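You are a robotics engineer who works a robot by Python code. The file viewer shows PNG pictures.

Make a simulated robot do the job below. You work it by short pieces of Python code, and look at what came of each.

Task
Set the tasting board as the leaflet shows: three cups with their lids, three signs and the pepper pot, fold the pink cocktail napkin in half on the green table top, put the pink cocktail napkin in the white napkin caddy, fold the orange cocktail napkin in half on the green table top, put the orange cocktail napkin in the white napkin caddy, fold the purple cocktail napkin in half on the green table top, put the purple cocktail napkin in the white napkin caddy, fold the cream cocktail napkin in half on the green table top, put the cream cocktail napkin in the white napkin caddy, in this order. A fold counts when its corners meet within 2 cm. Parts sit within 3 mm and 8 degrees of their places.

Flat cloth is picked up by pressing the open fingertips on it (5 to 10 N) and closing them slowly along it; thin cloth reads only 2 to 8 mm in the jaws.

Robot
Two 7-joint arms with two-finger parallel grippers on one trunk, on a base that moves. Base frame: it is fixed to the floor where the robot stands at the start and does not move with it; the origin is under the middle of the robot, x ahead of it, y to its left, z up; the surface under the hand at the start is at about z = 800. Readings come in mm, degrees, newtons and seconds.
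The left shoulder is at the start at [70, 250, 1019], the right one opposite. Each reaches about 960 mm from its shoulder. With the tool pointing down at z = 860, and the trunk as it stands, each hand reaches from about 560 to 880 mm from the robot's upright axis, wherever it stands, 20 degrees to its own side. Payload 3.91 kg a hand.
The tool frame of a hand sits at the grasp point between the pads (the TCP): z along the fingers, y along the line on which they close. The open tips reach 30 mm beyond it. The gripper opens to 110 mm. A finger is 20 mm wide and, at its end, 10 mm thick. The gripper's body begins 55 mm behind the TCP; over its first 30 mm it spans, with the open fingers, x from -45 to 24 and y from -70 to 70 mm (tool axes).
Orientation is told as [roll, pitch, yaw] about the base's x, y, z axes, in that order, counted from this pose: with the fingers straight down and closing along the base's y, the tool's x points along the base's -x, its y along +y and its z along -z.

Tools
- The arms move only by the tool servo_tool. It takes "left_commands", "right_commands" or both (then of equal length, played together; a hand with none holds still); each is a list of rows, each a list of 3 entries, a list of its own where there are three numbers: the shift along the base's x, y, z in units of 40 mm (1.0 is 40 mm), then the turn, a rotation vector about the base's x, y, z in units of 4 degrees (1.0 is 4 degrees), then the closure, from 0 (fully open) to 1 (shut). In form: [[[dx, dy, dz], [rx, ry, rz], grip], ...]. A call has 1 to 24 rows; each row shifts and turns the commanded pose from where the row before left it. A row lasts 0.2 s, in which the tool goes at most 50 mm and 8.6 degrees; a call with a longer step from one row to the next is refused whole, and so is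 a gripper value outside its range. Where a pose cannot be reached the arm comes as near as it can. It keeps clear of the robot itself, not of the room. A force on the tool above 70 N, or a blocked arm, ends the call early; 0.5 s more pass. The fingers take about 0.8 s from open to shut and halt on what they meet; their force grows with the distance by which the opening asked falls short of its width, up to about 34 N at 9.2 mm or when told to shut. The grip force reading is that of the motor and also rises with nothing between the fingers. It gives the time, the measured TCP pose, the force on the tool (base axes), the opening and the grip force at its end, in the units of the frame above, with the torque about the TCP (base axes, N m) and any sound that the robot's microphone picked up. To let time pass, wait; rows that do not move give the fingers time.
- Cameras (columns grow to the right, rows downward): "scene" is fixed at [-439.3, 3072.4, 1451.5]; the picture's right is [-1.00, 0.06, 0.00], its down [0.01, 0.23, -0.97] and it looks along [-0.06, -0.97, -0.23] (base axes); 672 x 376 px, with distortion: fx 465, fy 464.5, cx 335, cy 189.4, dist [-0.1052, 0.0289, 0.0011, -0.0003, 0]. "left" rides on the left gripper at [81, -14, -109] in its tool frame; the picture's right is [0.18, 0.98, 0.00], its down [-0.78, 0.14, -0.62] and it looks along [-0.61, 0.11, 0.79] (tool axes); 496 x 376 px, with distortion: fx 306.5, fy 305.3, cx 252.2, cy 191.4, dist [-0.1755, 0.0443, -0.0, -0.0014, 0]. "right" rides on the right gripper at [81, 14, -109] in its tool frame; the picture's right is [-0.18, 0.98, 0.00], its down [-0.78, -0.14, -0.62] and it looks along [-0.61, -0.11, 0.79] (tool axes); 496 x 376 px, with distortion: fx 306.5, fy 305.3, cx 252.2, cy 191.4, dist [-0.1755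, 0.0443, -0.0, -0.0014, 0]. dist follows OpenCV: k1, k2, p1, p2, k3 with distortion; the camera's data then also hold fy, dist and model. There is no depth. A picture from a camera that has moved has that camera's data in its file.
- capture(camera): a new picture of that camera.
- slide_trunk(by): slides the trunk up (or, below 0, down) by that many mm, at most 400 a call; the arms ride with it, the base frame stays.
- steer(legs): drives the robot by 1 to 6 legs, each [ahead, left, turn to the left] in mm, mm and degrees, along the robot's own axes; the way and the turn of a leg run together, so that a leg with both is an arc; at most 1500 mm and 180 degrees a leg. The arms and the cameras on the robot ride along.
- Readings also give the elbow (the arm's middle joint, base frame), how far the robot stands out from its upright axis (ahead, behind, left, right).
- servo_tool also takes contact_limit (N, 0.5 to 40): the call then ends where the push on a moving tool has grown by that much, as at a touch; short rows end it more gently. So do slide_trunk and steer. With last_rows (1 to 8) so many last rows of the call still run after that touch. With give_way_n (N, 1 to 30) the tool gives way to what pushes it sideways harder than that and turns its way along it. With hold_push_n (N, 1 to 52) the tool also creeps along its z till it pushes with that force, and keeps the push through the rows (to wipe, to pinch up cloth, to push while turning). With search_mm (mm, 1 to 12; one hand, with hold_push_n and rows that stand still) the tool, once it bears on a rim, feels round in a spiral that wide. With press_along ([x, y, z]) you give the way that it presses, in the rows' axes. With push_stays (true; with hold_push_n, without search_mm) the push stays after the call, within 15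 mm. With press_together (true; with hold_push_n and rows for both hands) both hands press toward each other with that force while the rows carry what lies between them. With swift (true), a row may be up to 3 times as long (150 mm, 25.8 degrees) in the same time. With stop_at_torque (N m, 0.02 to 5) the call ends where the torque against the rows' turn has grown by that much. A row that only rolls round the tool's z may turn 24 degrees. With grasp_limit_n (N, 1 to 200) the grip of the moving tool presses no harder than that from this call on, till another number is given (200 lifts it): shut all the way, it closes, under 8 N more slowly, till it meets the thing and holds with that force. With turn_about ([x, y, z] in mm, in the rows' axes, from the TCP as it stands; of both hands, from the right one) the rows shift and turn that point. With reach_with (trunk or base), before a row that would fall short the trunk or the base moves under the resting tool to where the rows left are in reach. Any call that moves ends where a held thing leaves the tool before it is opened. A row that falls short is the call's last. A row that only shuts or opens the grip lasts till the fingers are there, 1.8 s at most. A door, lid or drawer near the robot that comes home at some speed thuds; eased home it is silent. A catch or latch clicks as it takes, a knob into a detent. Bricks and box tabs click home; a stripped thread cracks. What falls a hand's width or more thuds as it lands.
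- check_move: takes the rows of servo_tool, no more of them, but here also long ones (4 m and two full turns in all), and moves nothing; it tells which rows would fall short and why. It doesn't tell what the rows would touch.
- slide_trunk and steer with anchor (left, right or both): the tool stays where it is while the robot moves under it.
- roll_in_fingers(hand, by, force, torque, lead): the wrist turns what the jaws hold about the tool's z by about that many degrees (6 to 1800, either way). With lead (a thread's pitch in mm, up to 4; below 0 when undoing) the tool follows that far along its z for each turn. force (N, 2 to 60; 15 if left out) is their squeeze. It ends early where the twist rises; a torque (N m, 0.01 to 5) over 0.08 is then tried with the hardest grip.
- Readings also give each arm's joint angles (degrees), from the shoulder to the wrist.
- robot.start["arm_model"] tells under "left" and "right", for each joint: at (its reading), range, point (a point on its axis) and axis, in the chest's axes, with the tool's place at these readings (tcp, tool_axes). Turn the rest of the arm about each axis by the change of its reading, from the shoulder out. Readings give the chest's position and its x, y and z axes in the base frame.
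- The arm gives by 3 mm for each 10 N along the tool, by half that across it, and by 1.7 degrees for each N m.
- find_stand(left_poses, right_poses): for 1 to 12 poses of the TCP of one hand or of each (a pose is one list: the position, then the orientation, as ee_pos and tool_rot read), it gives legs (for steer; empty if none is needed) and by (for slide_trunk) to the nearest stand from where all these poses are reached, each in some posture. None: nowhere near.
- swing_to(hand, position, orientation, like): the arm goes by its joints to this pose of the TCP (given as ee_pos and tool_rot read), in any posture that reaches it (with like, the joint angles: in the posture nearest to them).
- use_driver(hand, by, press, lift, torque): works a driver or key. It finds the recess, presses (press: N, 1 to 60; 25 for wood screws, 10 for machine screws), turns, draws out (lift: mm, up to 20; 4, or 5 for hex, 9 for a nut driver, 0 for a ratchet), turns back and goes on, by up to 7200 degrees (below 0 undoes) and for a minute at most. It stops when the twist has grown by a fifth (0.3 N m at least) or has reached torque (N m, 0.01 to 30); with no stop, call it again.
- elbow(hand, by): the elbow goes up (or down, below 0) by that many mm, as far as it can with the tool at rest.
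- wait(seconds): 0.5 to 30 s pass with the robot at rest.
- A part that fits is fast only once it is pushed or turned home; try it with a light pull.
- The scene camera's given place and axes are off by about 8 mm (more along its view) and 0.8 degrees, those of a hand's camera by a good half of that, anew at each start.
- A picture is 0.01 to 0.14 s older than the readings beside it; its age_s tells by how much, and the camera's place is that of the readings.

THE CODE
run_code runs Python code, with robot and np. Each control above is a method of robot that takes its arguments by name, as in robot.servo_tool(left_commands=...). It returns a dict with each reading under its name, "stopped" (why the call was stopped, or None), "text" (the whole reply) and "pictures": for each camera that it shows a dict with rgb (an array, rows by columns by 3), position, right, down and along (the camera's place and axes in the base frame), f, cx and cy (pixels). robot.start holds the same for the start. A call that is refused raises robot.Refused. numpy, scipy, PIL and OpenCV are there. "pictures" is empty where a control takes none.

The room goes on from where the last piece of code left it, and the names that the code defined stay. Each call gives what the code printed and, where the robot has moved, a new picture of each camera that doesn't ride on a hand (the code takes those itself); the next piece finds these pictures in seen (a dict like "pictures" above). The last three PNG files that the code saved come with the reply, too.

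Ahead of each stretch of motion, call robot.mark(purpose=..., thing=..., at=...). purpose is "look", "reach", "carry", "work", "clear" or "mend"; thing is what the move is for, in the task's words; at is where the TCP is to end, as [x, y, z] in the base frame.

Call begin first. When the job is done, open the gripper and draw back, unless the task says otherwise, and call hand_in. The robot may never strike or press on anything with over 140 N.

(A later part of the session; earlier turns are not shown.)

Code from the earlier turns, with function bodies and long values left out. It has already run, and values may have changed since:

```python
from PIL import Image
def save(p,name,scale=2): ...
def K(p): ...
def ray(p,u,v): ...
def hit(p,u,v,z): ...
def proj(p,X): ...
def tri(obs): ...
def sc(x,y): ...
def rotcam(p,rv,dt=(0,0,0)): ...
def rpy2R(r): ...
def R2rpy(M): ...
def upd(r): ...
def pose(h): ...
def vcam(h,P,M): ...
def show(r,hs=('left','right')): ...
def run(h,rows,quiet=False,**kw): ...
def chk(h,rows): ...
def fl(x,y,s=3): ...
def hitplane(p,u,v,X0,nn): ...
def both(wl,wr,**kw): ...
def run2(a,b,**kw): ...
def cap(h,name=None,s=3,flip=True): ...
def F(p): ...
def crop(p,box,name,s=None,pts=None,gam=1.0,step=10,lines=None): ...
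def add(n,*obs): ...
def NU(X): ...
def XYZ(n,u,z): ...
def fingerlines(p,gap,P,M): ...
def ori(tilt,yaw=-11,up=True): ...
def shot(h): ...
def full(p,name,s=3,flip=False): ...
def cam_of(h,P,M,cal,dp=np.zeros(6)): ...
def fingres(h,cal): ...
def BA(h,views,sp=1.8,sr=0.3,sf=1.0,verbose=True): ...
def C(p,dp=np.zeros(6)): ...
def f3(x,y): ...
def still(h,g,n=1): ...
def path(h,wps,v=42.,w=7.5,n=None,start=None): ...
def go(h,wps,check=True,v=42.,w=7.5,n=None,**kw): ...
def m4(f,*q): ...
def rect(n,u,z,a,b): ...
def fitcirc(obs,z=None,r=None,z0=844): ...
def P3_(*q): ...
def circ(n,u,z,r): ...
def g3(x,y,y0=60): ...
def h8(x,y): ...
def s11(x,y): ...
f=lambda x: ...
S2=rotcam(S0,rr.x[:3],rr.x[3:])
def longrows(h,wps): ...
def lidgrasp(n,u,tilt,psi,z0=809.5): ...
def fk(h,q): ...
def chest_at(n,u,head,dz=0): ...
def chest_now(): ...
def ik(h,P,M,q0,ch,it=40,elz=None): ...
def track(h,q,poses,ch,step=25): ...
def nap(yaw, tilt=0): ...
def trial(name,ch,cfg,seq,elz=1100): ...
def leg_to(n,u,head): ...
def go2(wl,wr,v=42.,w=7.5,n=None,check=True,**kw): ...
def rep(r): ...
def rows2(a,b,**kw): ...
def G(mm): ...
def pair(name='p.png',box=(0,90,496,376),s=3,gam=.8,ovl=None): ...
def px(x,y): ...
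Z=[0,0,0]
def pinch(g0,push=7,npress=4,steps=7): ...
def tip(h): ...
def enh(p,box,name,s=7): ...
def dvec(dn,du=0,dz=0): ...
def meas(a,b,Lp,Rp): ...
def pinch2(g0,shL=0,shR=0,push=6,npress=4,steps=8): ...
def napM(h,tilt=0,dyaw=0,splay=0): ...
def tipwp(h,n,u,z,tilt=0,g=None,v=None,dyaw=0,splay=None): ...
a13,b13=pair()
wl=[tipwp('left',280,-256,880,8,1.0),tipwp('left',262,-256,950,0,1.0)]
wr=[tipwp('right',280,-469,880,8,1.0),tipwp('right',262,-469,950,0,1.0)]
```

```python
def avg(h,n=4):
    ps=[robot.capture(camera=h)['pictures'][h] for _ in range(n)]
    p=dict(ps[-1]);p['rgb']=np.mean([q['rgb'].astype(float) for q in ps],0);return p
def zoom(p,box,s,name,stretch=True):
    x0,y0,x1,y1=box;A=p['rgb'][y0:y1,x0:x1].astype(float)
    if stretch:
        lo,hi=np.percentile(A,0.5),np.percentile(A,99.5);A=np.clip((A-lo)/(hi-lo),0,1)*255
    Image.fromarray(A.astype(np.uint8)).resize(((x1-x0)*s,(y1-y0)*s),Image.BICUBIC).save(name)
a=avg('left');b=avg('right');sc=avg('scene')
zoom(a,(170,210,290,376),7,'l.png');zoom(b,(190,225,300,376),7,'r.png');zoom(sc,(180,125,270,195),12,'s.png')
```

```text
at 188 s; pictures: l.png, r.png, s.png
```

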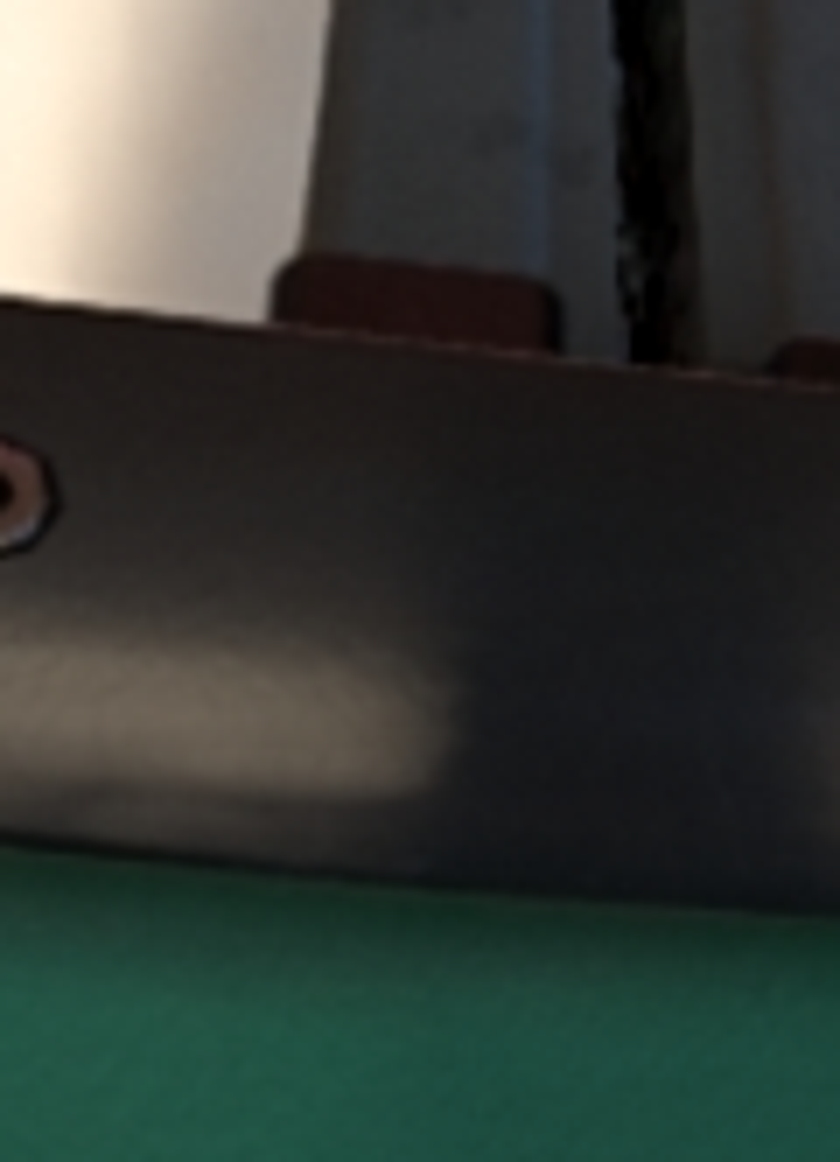

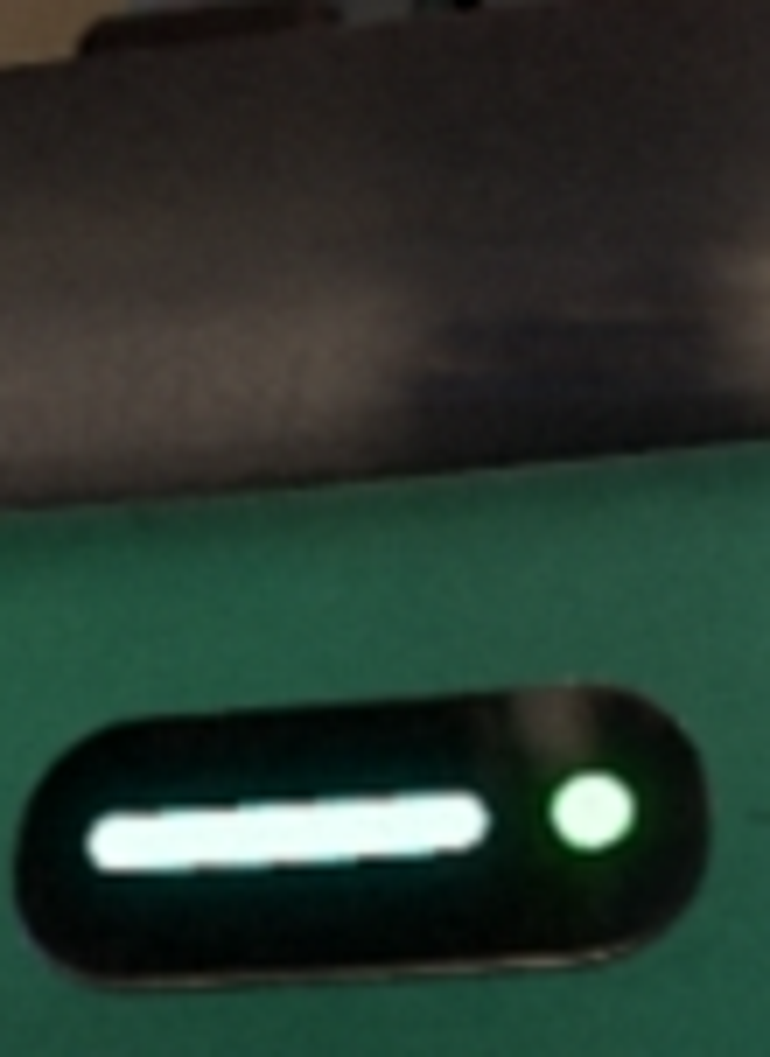

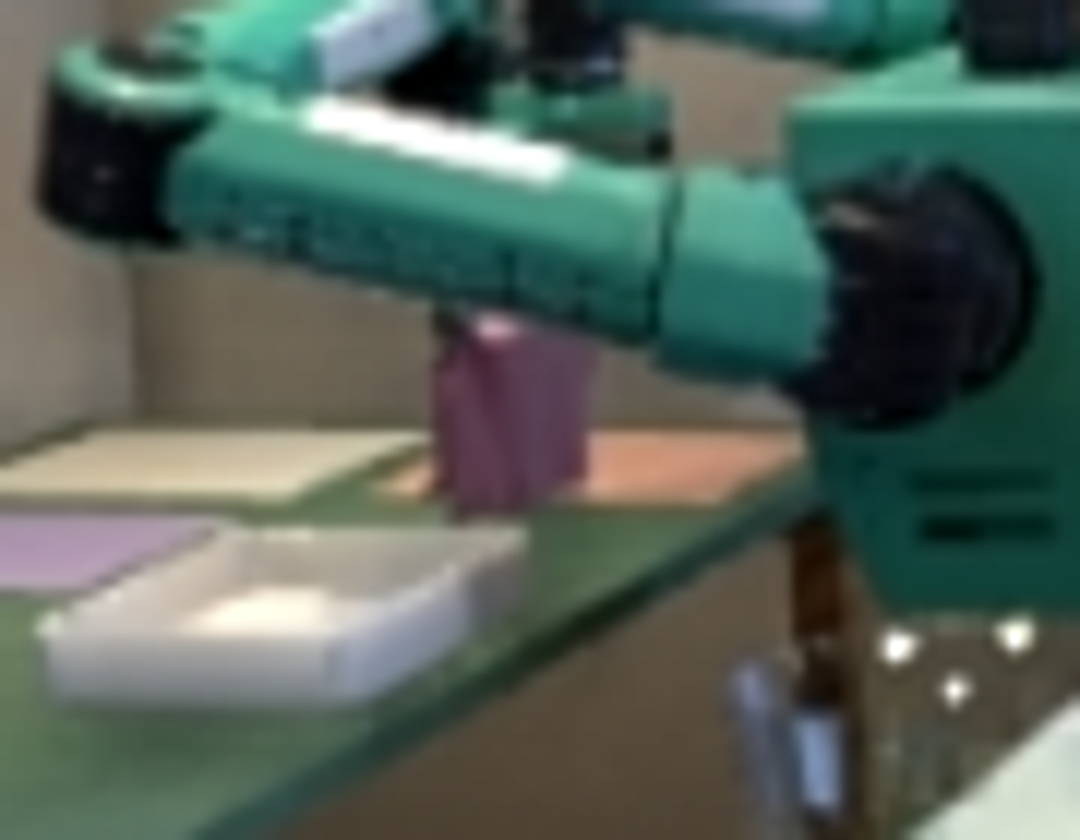

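```python
a=shot('left');b=shot('right')
zoom(a,(170,210,290,376),7,'l.png');zoom(b,(190,225,300,376),7,'r.png')
sc=avg('scene',8);q=dict(S2);q['rgb']=sc['rgb'].round().astype(np.uint8)
pts=[XYZ(262,u,z) for u in(-235,-485) for z in(950,900,850,825,800)]
print(proj(S2,np.array(pts)))
f=crop(q,(208,144,238,176),'s.png',s=30,pts=proj(S2,np.array(pts)),gam=.8)
```

```text
[[216.5 152.8]
 [217.  159.7]
 [217.4 166.5]
 [217.7 169.8]
 [217.9 173.2]
 [228.5 147.8]
 [228.9 154.2]
 [229.3 160.6]
 [229.5 163.7]
 [229.7 166.9]]
s.png origin 208 144 scale 30
at 188 s; pictures: l.png, r.png, s.png
```

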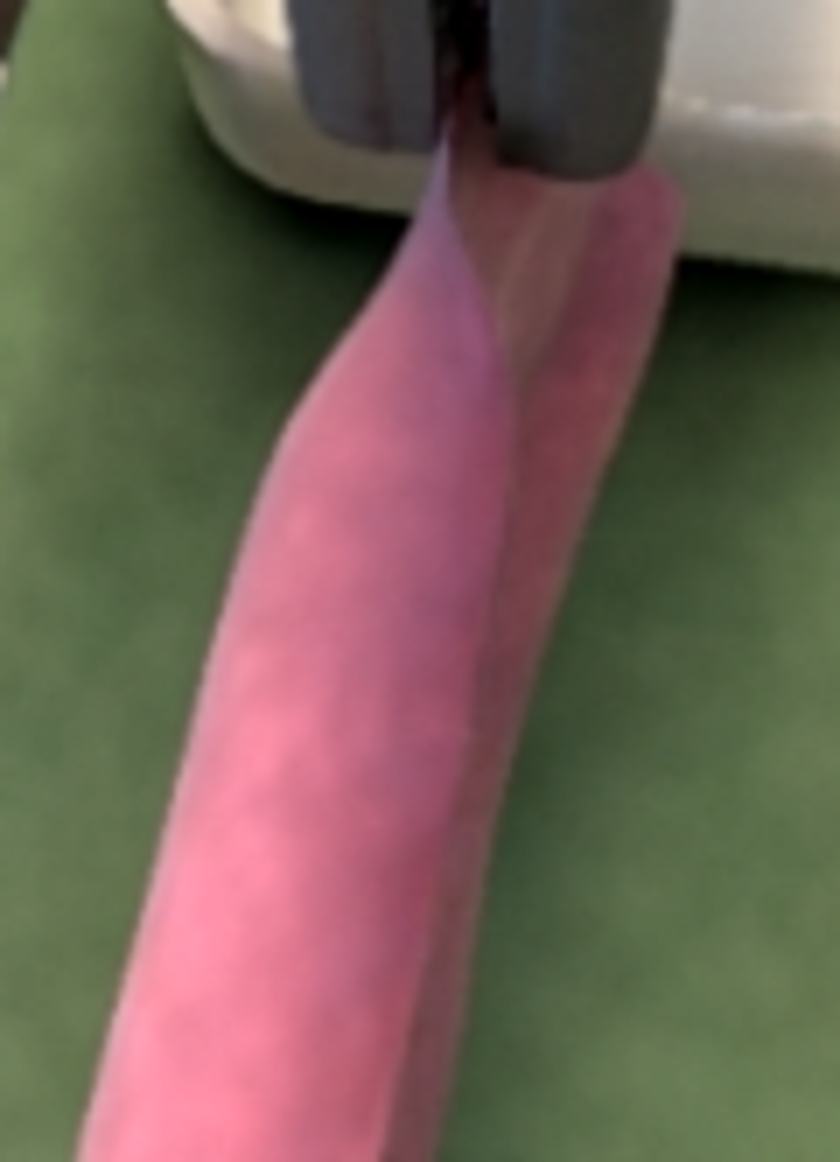

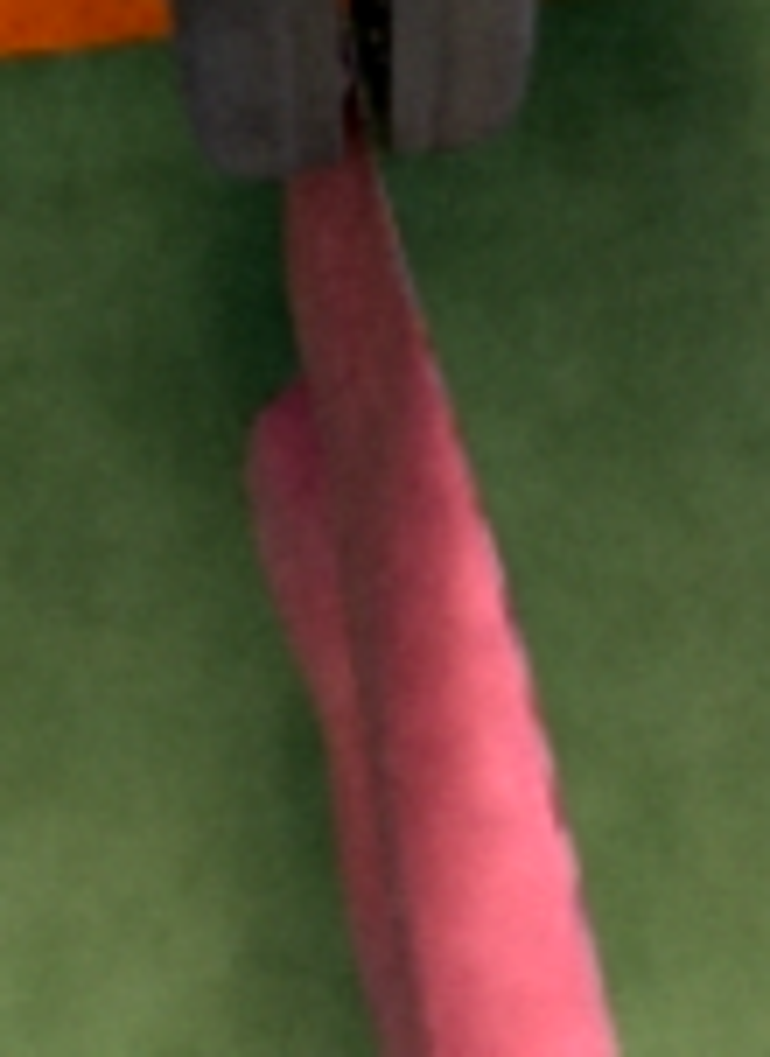

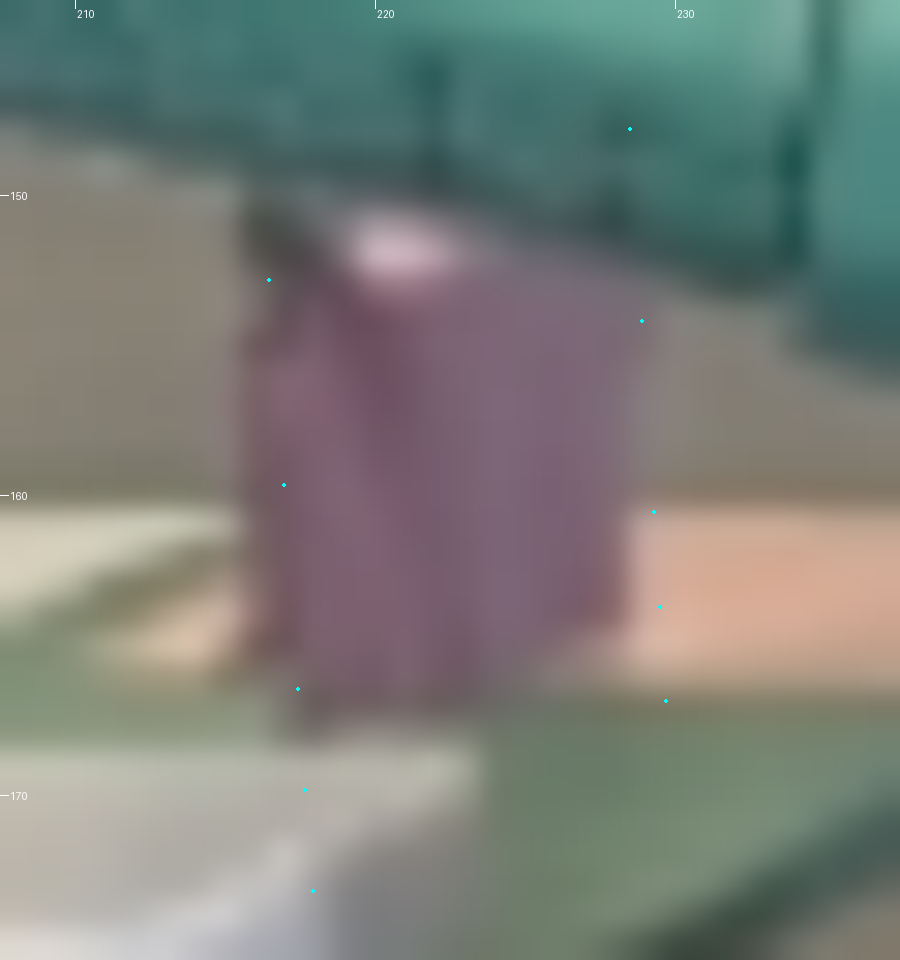

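```python
robot.mark(purpose='work',thing='fold the pink cocktail napkin',at=list(map(float,tipwp('left',345,-256,902,0)[0])))
W=[(268,934,0),(345,902,0)]
wl=[tipwp('left',n,-256,z,t,1.0) for n,z,t in W]
wr=[tipwp('right',n,-469,z+5,t,1.0) for n,z,t in W]
r=go2(wl,wr,v=14)
def look3(sbox=(200,140,240,180)):
    a=shot('left');b=shot('right');sc=avg('scene',6)
    zoom(a,(120,190,340,376),5,'l.png',False);zoom(b,(140,200,360,376),5,'r.png',False)
    q=dict(S2);q['rgb']=sc['rgb'].round().astype(np.uint8);crop(q,sbox,'s.png',s=24,gam=.8)
    return a,b
a,b=look3()
print(tip('left'),tip('right'))
```

```text
t 189.8 stopped None
  left [ 345.5 -253.8  931.8] [0.1, 3.7, 79.0] F [-0.5 -0.1 -0.5] gap 2.2 gf 9.3 elb [ 290.  124. 1081.] J [ 99.  13. -85.  98. -80.  92.  -5.]
  right [ 344.9 -470.9  936.9] [-0.1, 4.0, -101.0] F [-0.4  0.2  0.2] gap 1.9 gf 20.9 elb [ 127. -780. 1069.] J [103.  59. -88. 115. -76.  95. -32.]
s.png origin 200 140 scale 24
[ 345.4 -255.8  901.9] [ 344.8 -468.9  907. ]
at 190 s; pictures: scene, l.png, r.png, s.png
```

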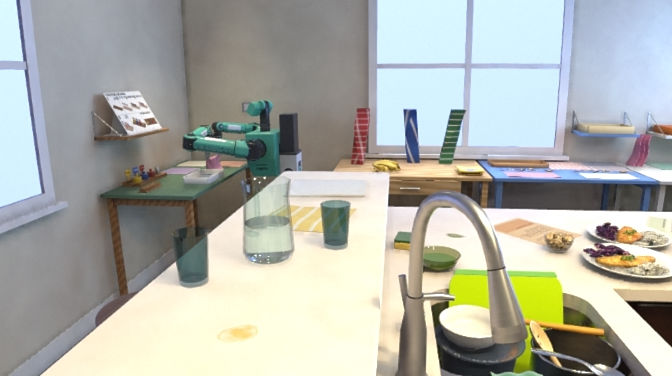

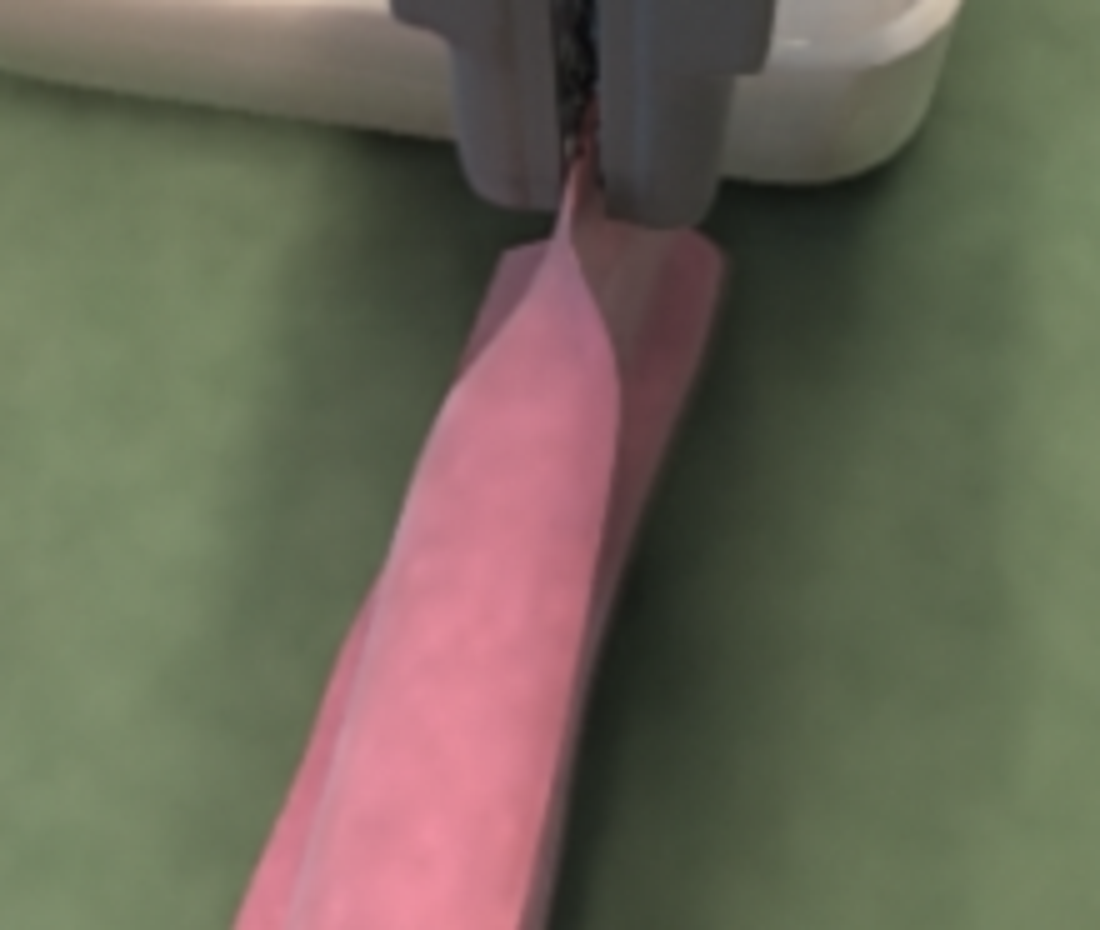

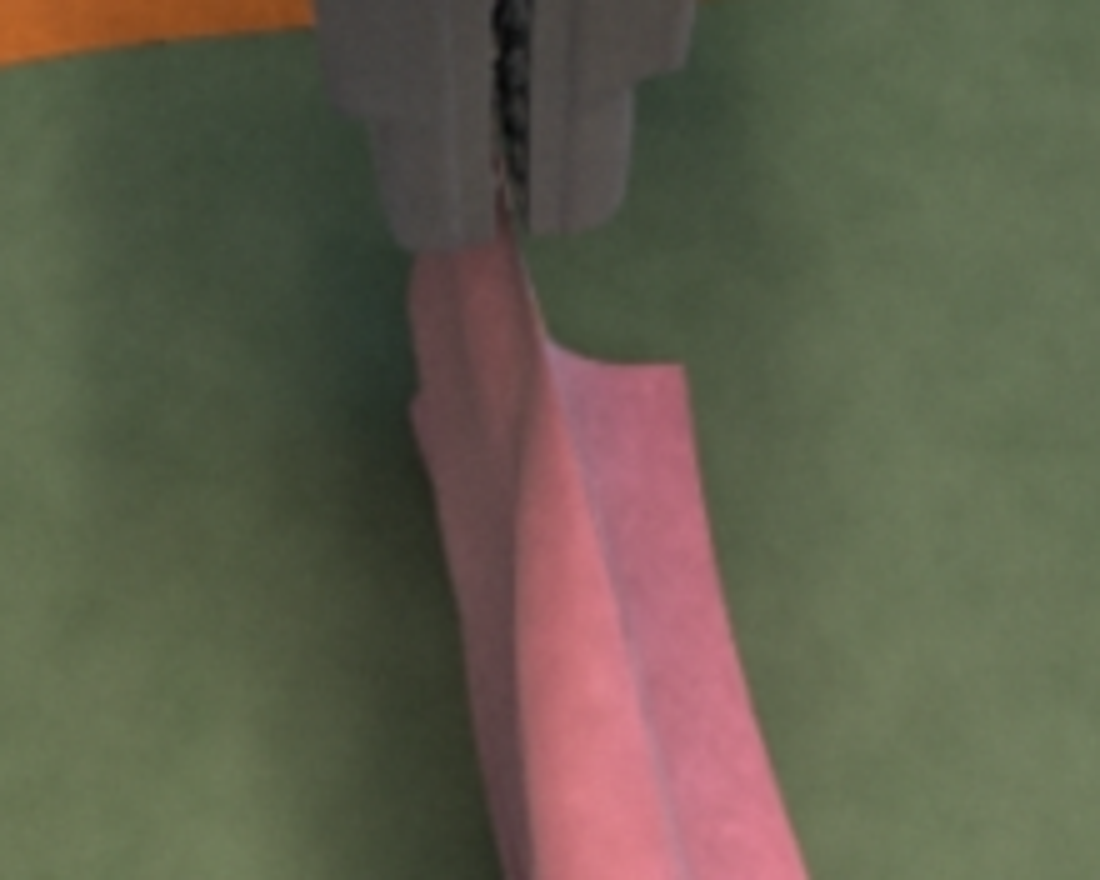

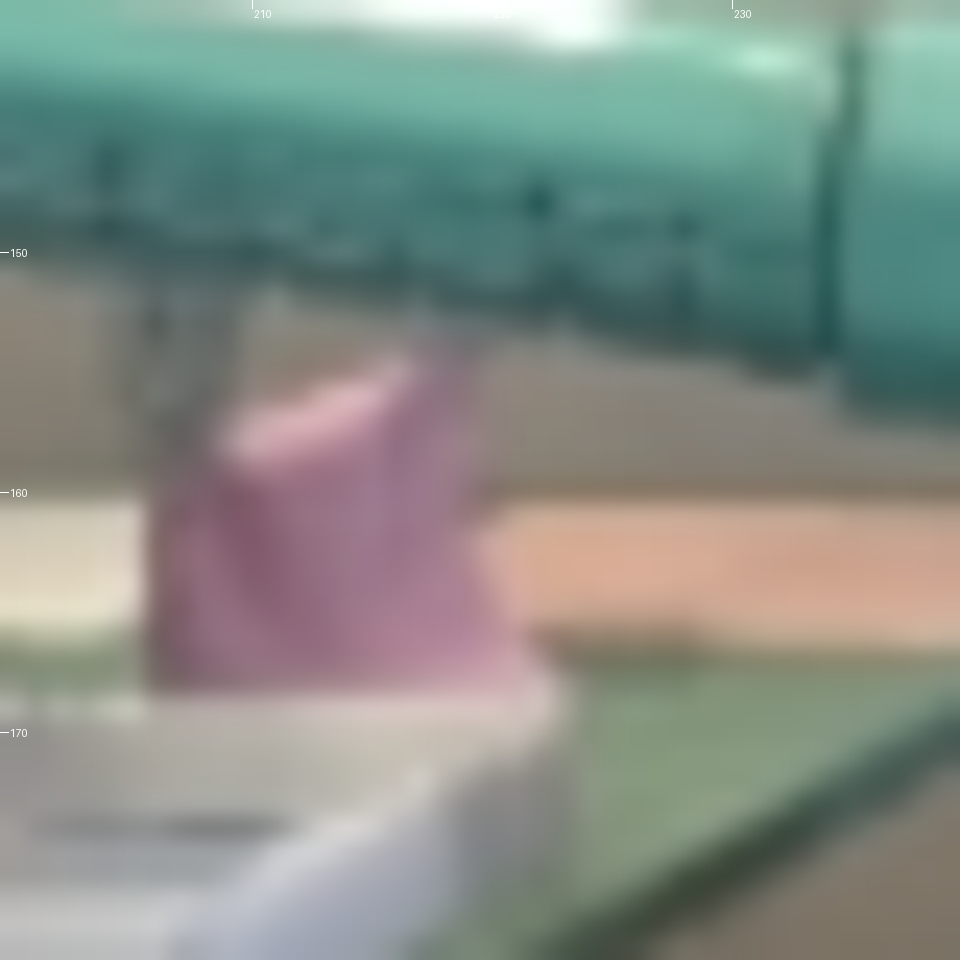

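```python
ca,cb=C(a),C(b)
print('L near corner',NU(hit(ca,220.4,241,800)))
for z in(800,810,820,830): print('L far round',z,NU(hit(ca,265,243,z)),NU(hit(ca,258,236,z)))
print('R near corner',NU(hit(cb,276.6,273.2,800)), 'edge',NU(hit(cb,301,375,800)))
for z in(800,810,820,830): print('R bump',z,NU(hit(cb,222.4,282,z)))
enh(a,(190,215,290,330),'l.png',s=9);enh(b,(200,235,310,350),'r.png',s=9)
```

```text
L near corner [ 321.1 -228.2  800. ]
L far round 800 [ 358.4 -223.7  800. ] [ 351.6 -218.3  800. ]
L far round 810 [ 358.5 -228.1  810. ] [ 352.1 -222.9  810. ]
L far round 820 [ 358.7 -232.5  820. ] [ 352.5 -227.5  820. ]
L far round 830 [ 358.8 -236.9  830. ] [ 352.9 -232.1  830. ]
R near corner [ 311.2 -474.   800. ] edge [ 311.  -392.5  800. ]
R bump 800 [ 357.5 -474.3  800. ]
R bump 810 [ 357.4 -471.4  810. ]
R bump 820 [ 357.4 -468.5  820. ]
R bump 830 [ 357.4 -465.6  830. ]
l.png origin 190 215 scale 9
r.png origin 200 235 scale 9
at 190 s; pictures: l.png, r.png
```

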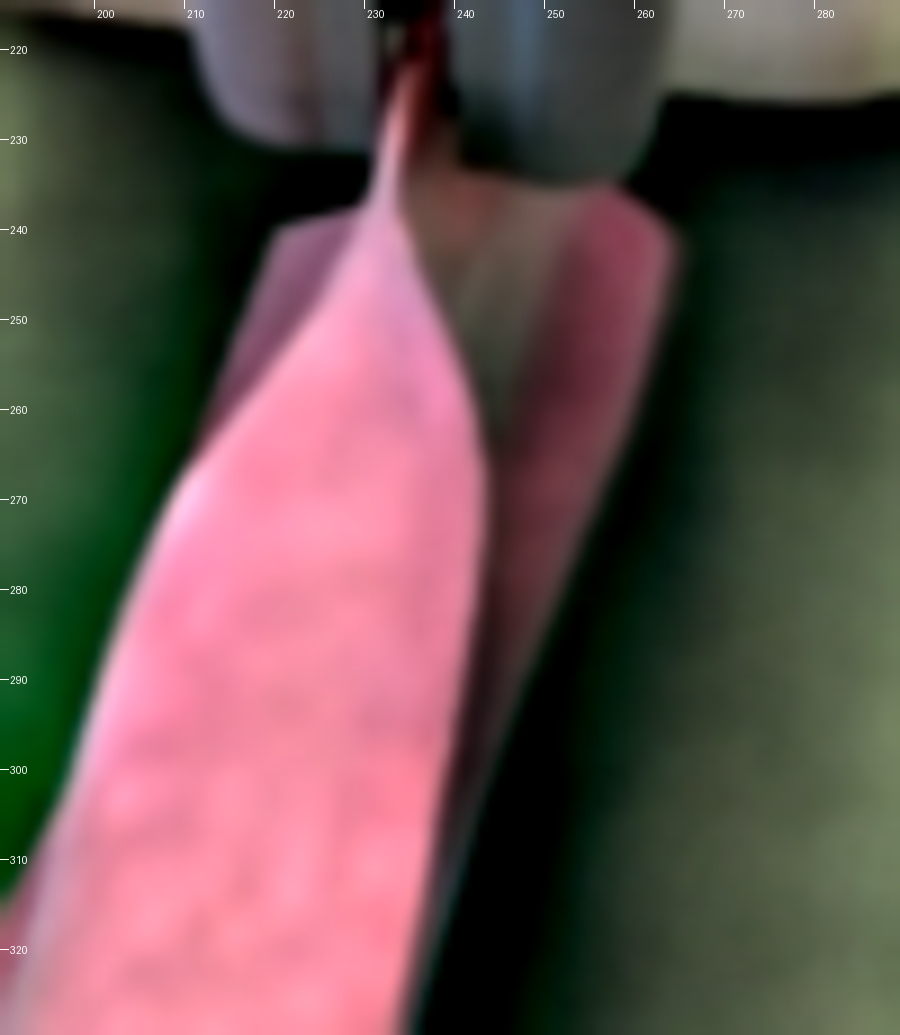

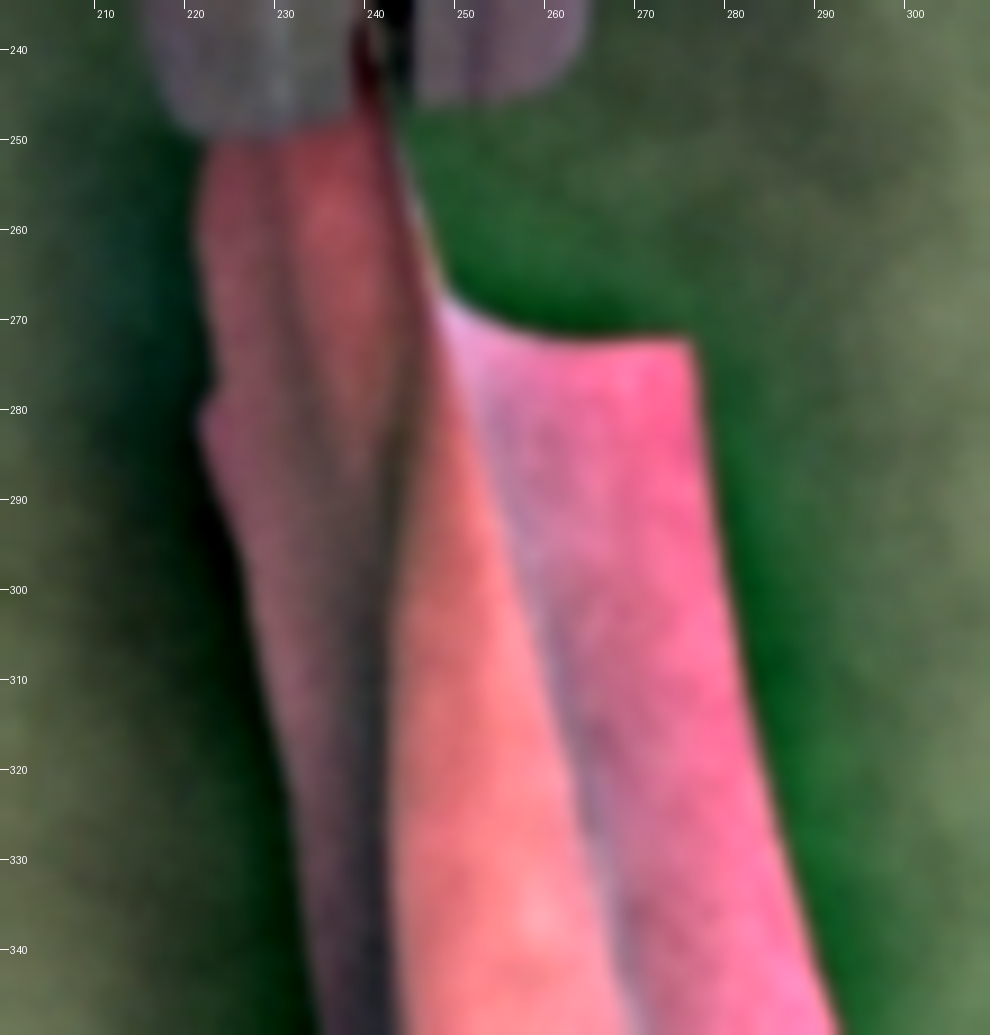

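```python
robot.mark(purpose='mend',thing='pink cocktail napkin',at=list(map(float,tipwp('left',335,-256,945,-16)[0])))
wl=[tipwp('left',335,-256,945,-16,1.0)]
wr=[tipwp('right',335,-469,945,-16,1.0)]
r=go2(wl,wr,v=20,w=5)
a,b=look3()
print(tip('left'),tip('right'))
```

```text
t 191.8 stopped None
  left [ 342.6 -253.9  973.8] [16.1, 3.9, 80.1] F [-0.1 -0.3 -0.7] gap 2.2 gf 8.8 elb [ 291.  110. 1080.] J [ 98.  11. -80.  87. -65. 101.  -9.]
  right [ 343.3 -471.2  973.9] [-16.0, 4.0, -102.2] F [-0.3  0.8  0.3] gap 1.9 gf 21.7 elb [ 152. -758. 1086.] J [106.  54. -89. 104. -62. 107. -34.]
s.png origin 200 140 scale 24
[ 334.4 -256.   945. ] [ 335.1 -469.1  945.1]
at 193 s; pictures: scene, l.png, r.png, s.png
```

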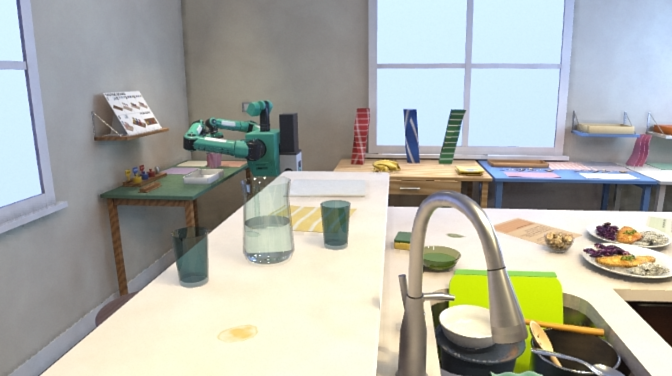

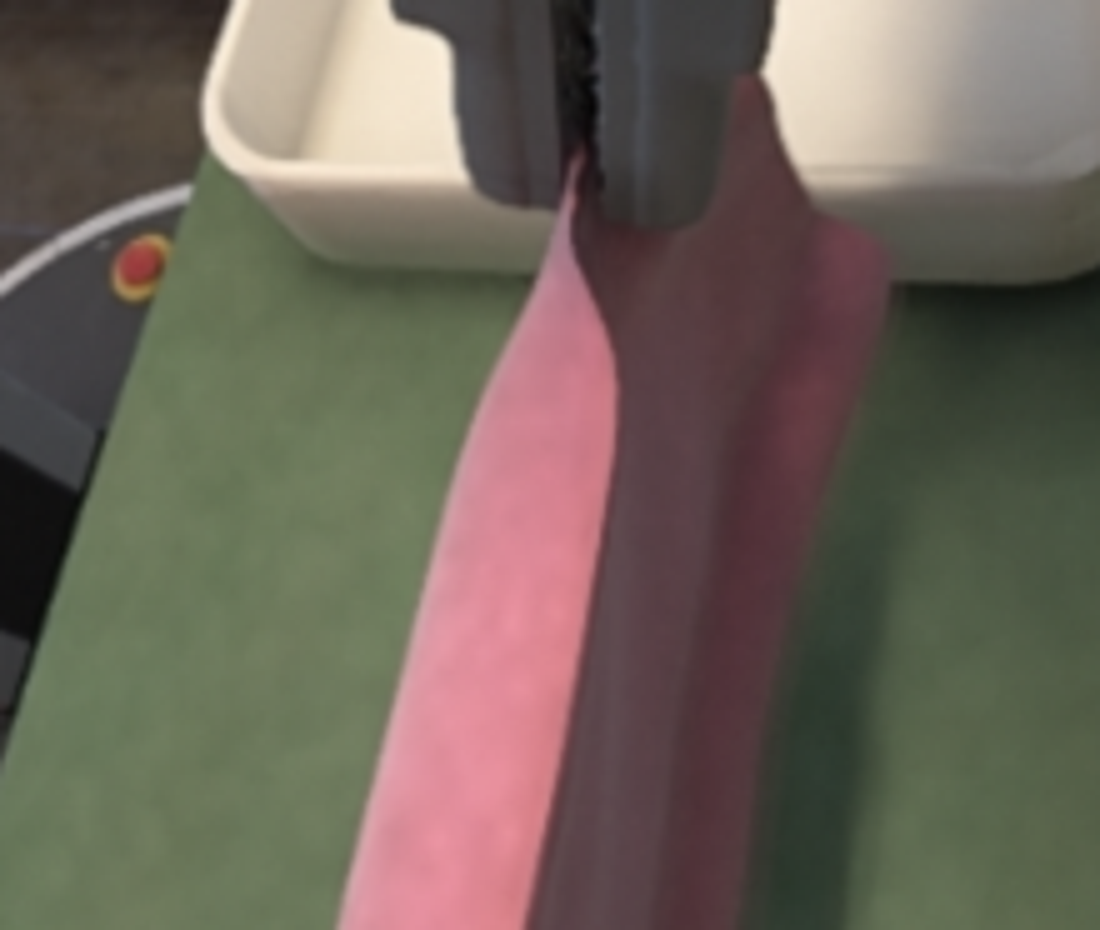

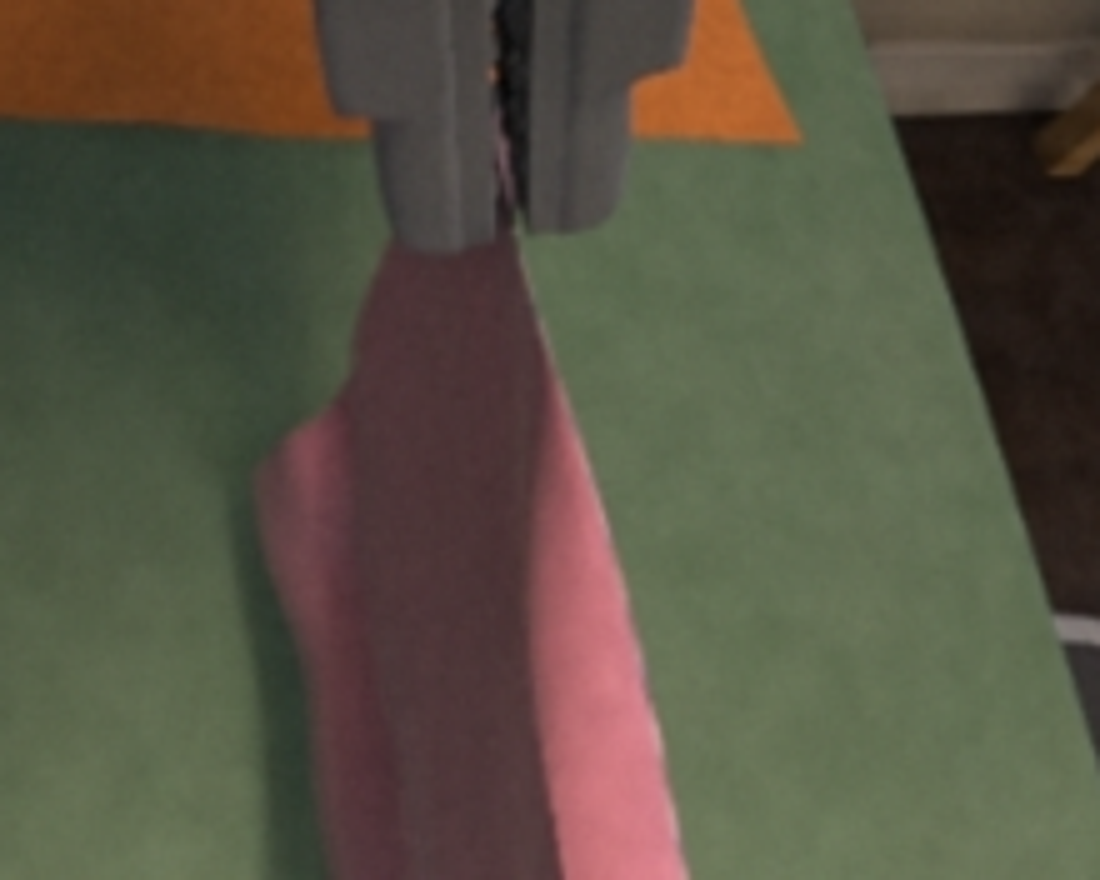

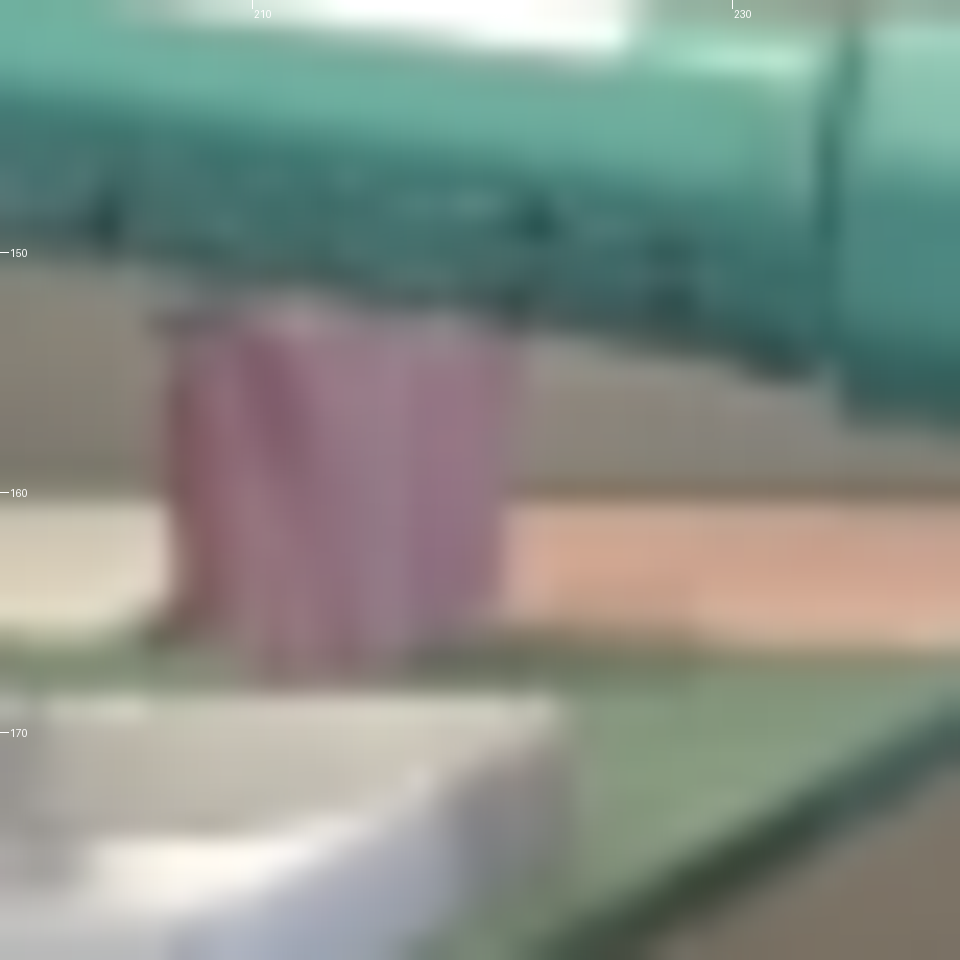

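```python
robot.mark(purpose='mend',thing='pink cocktail napkin',at=list(map(float,tipwp('left',335,-253,955,-8)[0])))
wl=[tipwp('left',335,-253,955,-8,1.0,dyaw=5)]
wr=[tipwp('right',335,-472,955,-8,1.0,dyaw=-5)]
r=go2(wl,wr,v=8,w=3)
a,b=look3()
print(tip('left'),tip('right'))
```

```text
t 194.0 stopped None
  left [ 339.8 -250.6  984.6] [8.4, 3.6, 84.6] F [-0.4 -2.2 -0.7] gap 2.2 gf 8.4 elb [ 287.  120. 1099.] J [101.  12. -81.  92. -70.  98.  -2.]
  right [ 338.8 -473.1  984.5] [-8.3, 3.1, -106.5] F [-0.1  2.4  0.1] gap 1.9 gf 21.4 elb [ 137. -769. 1091.] J [108.  56. -88. 109. -66. 104. -28.]
s.png origin 200 140 scale 24
[ 335.6 -252.9  955. ] [ 334.6 -471.1  954.9]
at 194 s; pictures: scene, l.png, r.png, s.png
```

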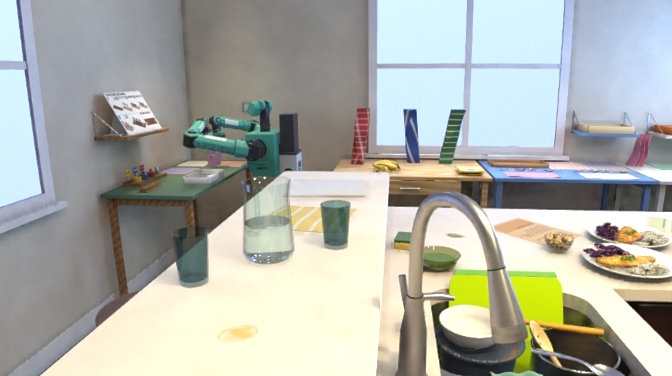

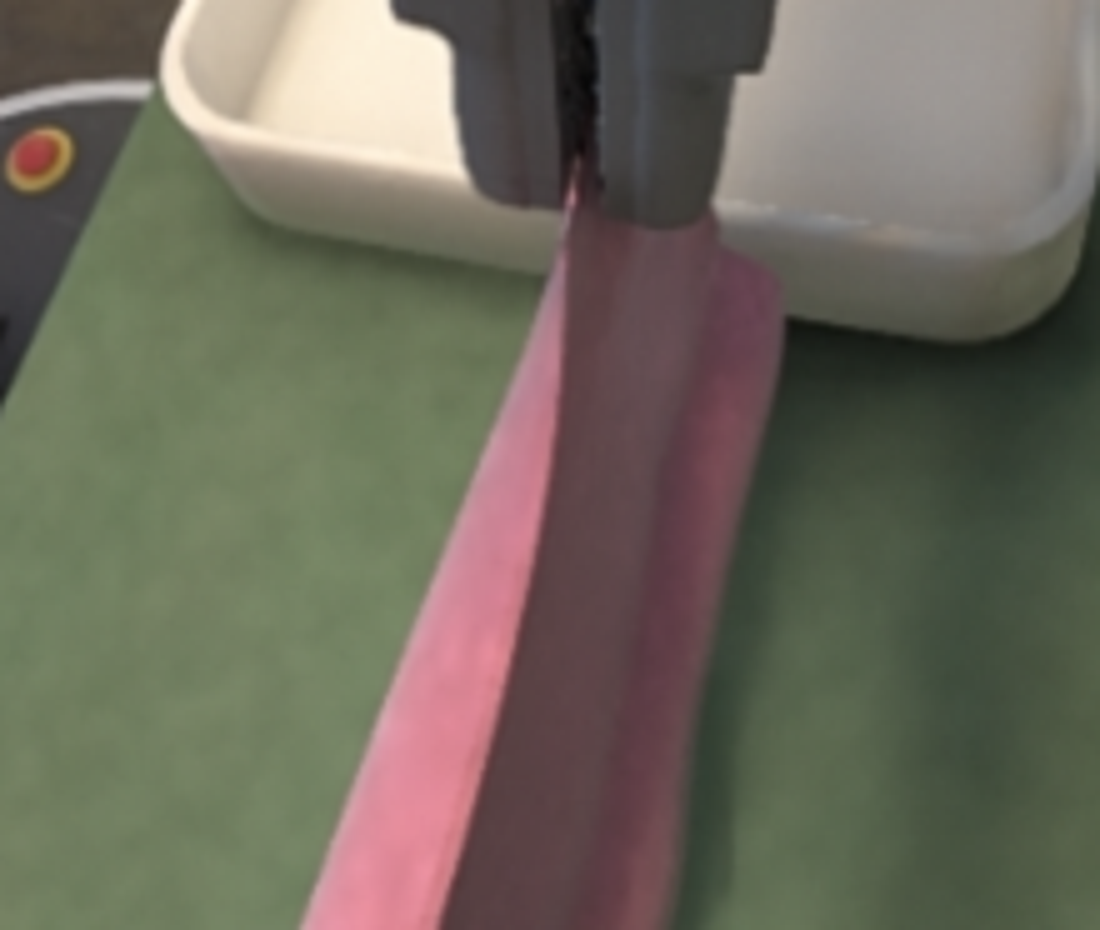

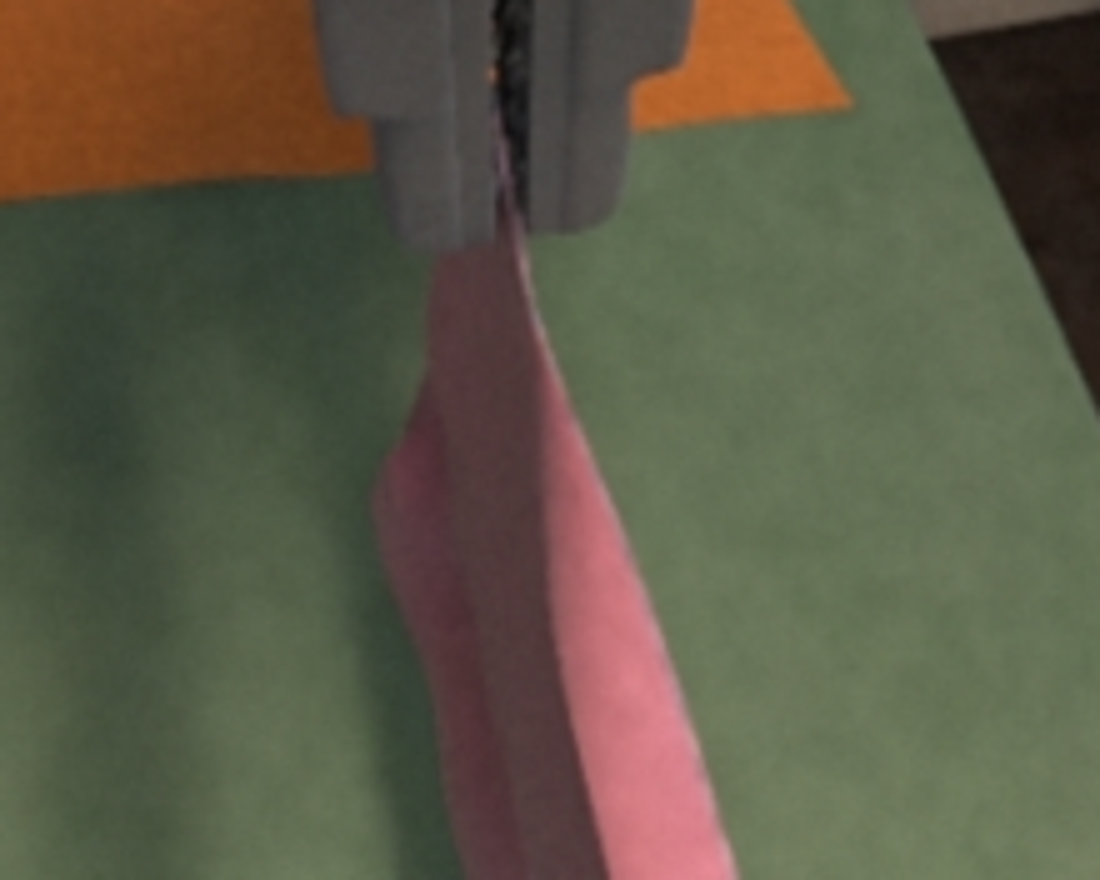

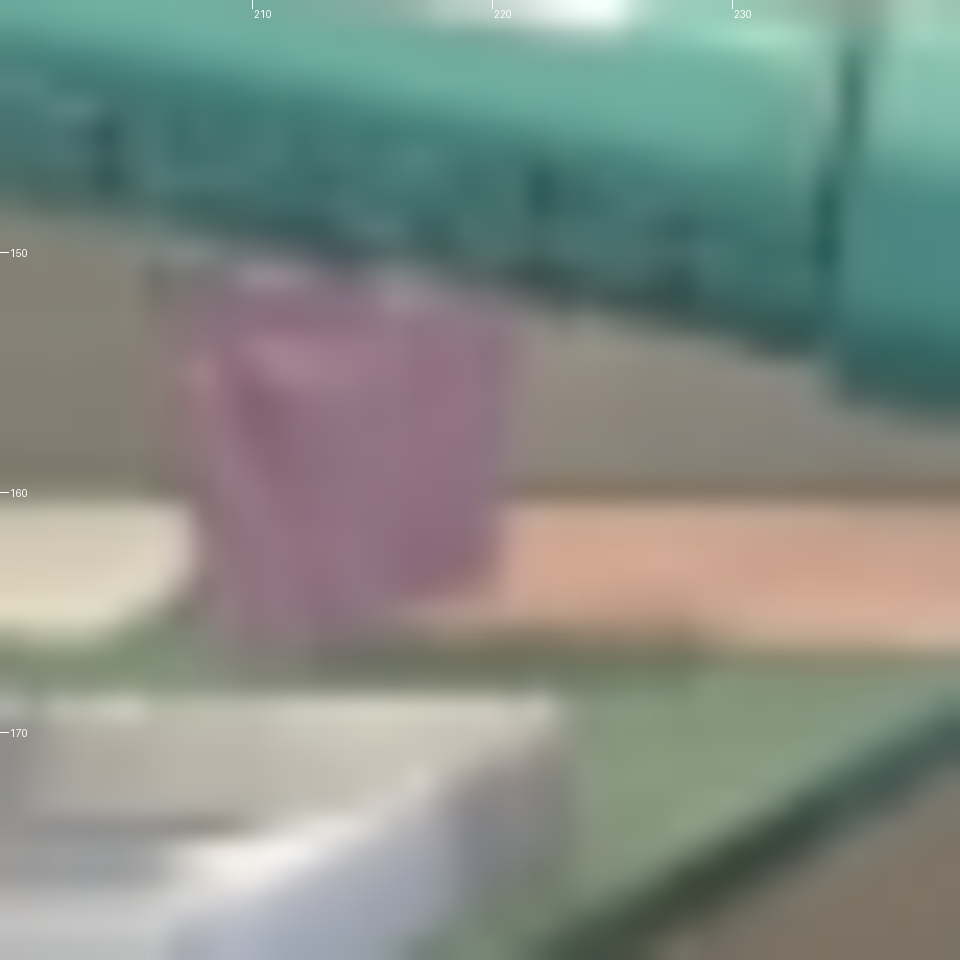

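```python
robot.mark(purpose='mend',thing='pink cocktail napkin',at=list(map(float,pose('left')[0])))
seq=[(0,-1.0,15),(40,0,0),(-75,0,0),(75,0,0),(-40,0,0),(0,0,0),(0,0,0)]
L=[[dvec(dn,du,dz),Z,1.0] for dn,du,dz in seq];R=[[dvec(dn,-du,dz),Z,1.0] for dn,du,dz in seq]
r=rows2(L,R,swift=True)
a,b=look3()
print(tip('left'),tip('right'))
```

```text
t 196.2 stopped None
  left [ 338.9 -252.   999.2] [8.4, 3.5, 84.6] F [-0.3 -0.6 -0.4] gap 2.2 gf 8.0 elb [ 285.  117. 1109.] J [103.  12. -80.  91. -68.  99.  -2.]
  right [ 338.8 -472.3  999.6] [-8.3, 3.0, -106.5] F [-0.4  1.1  0.6] gap 1.9 gf 21.8 elb [ 140. -765. 1097.] J [109.  55. -87. 108. -65. 105. -28.]
s.png origin 200 140 scale 24
[ 334.7 -254.2  969.6] [ 334.7 -470.4  970. ]
at 198 s; pictures: scene, l.png, r.png, s.png
```

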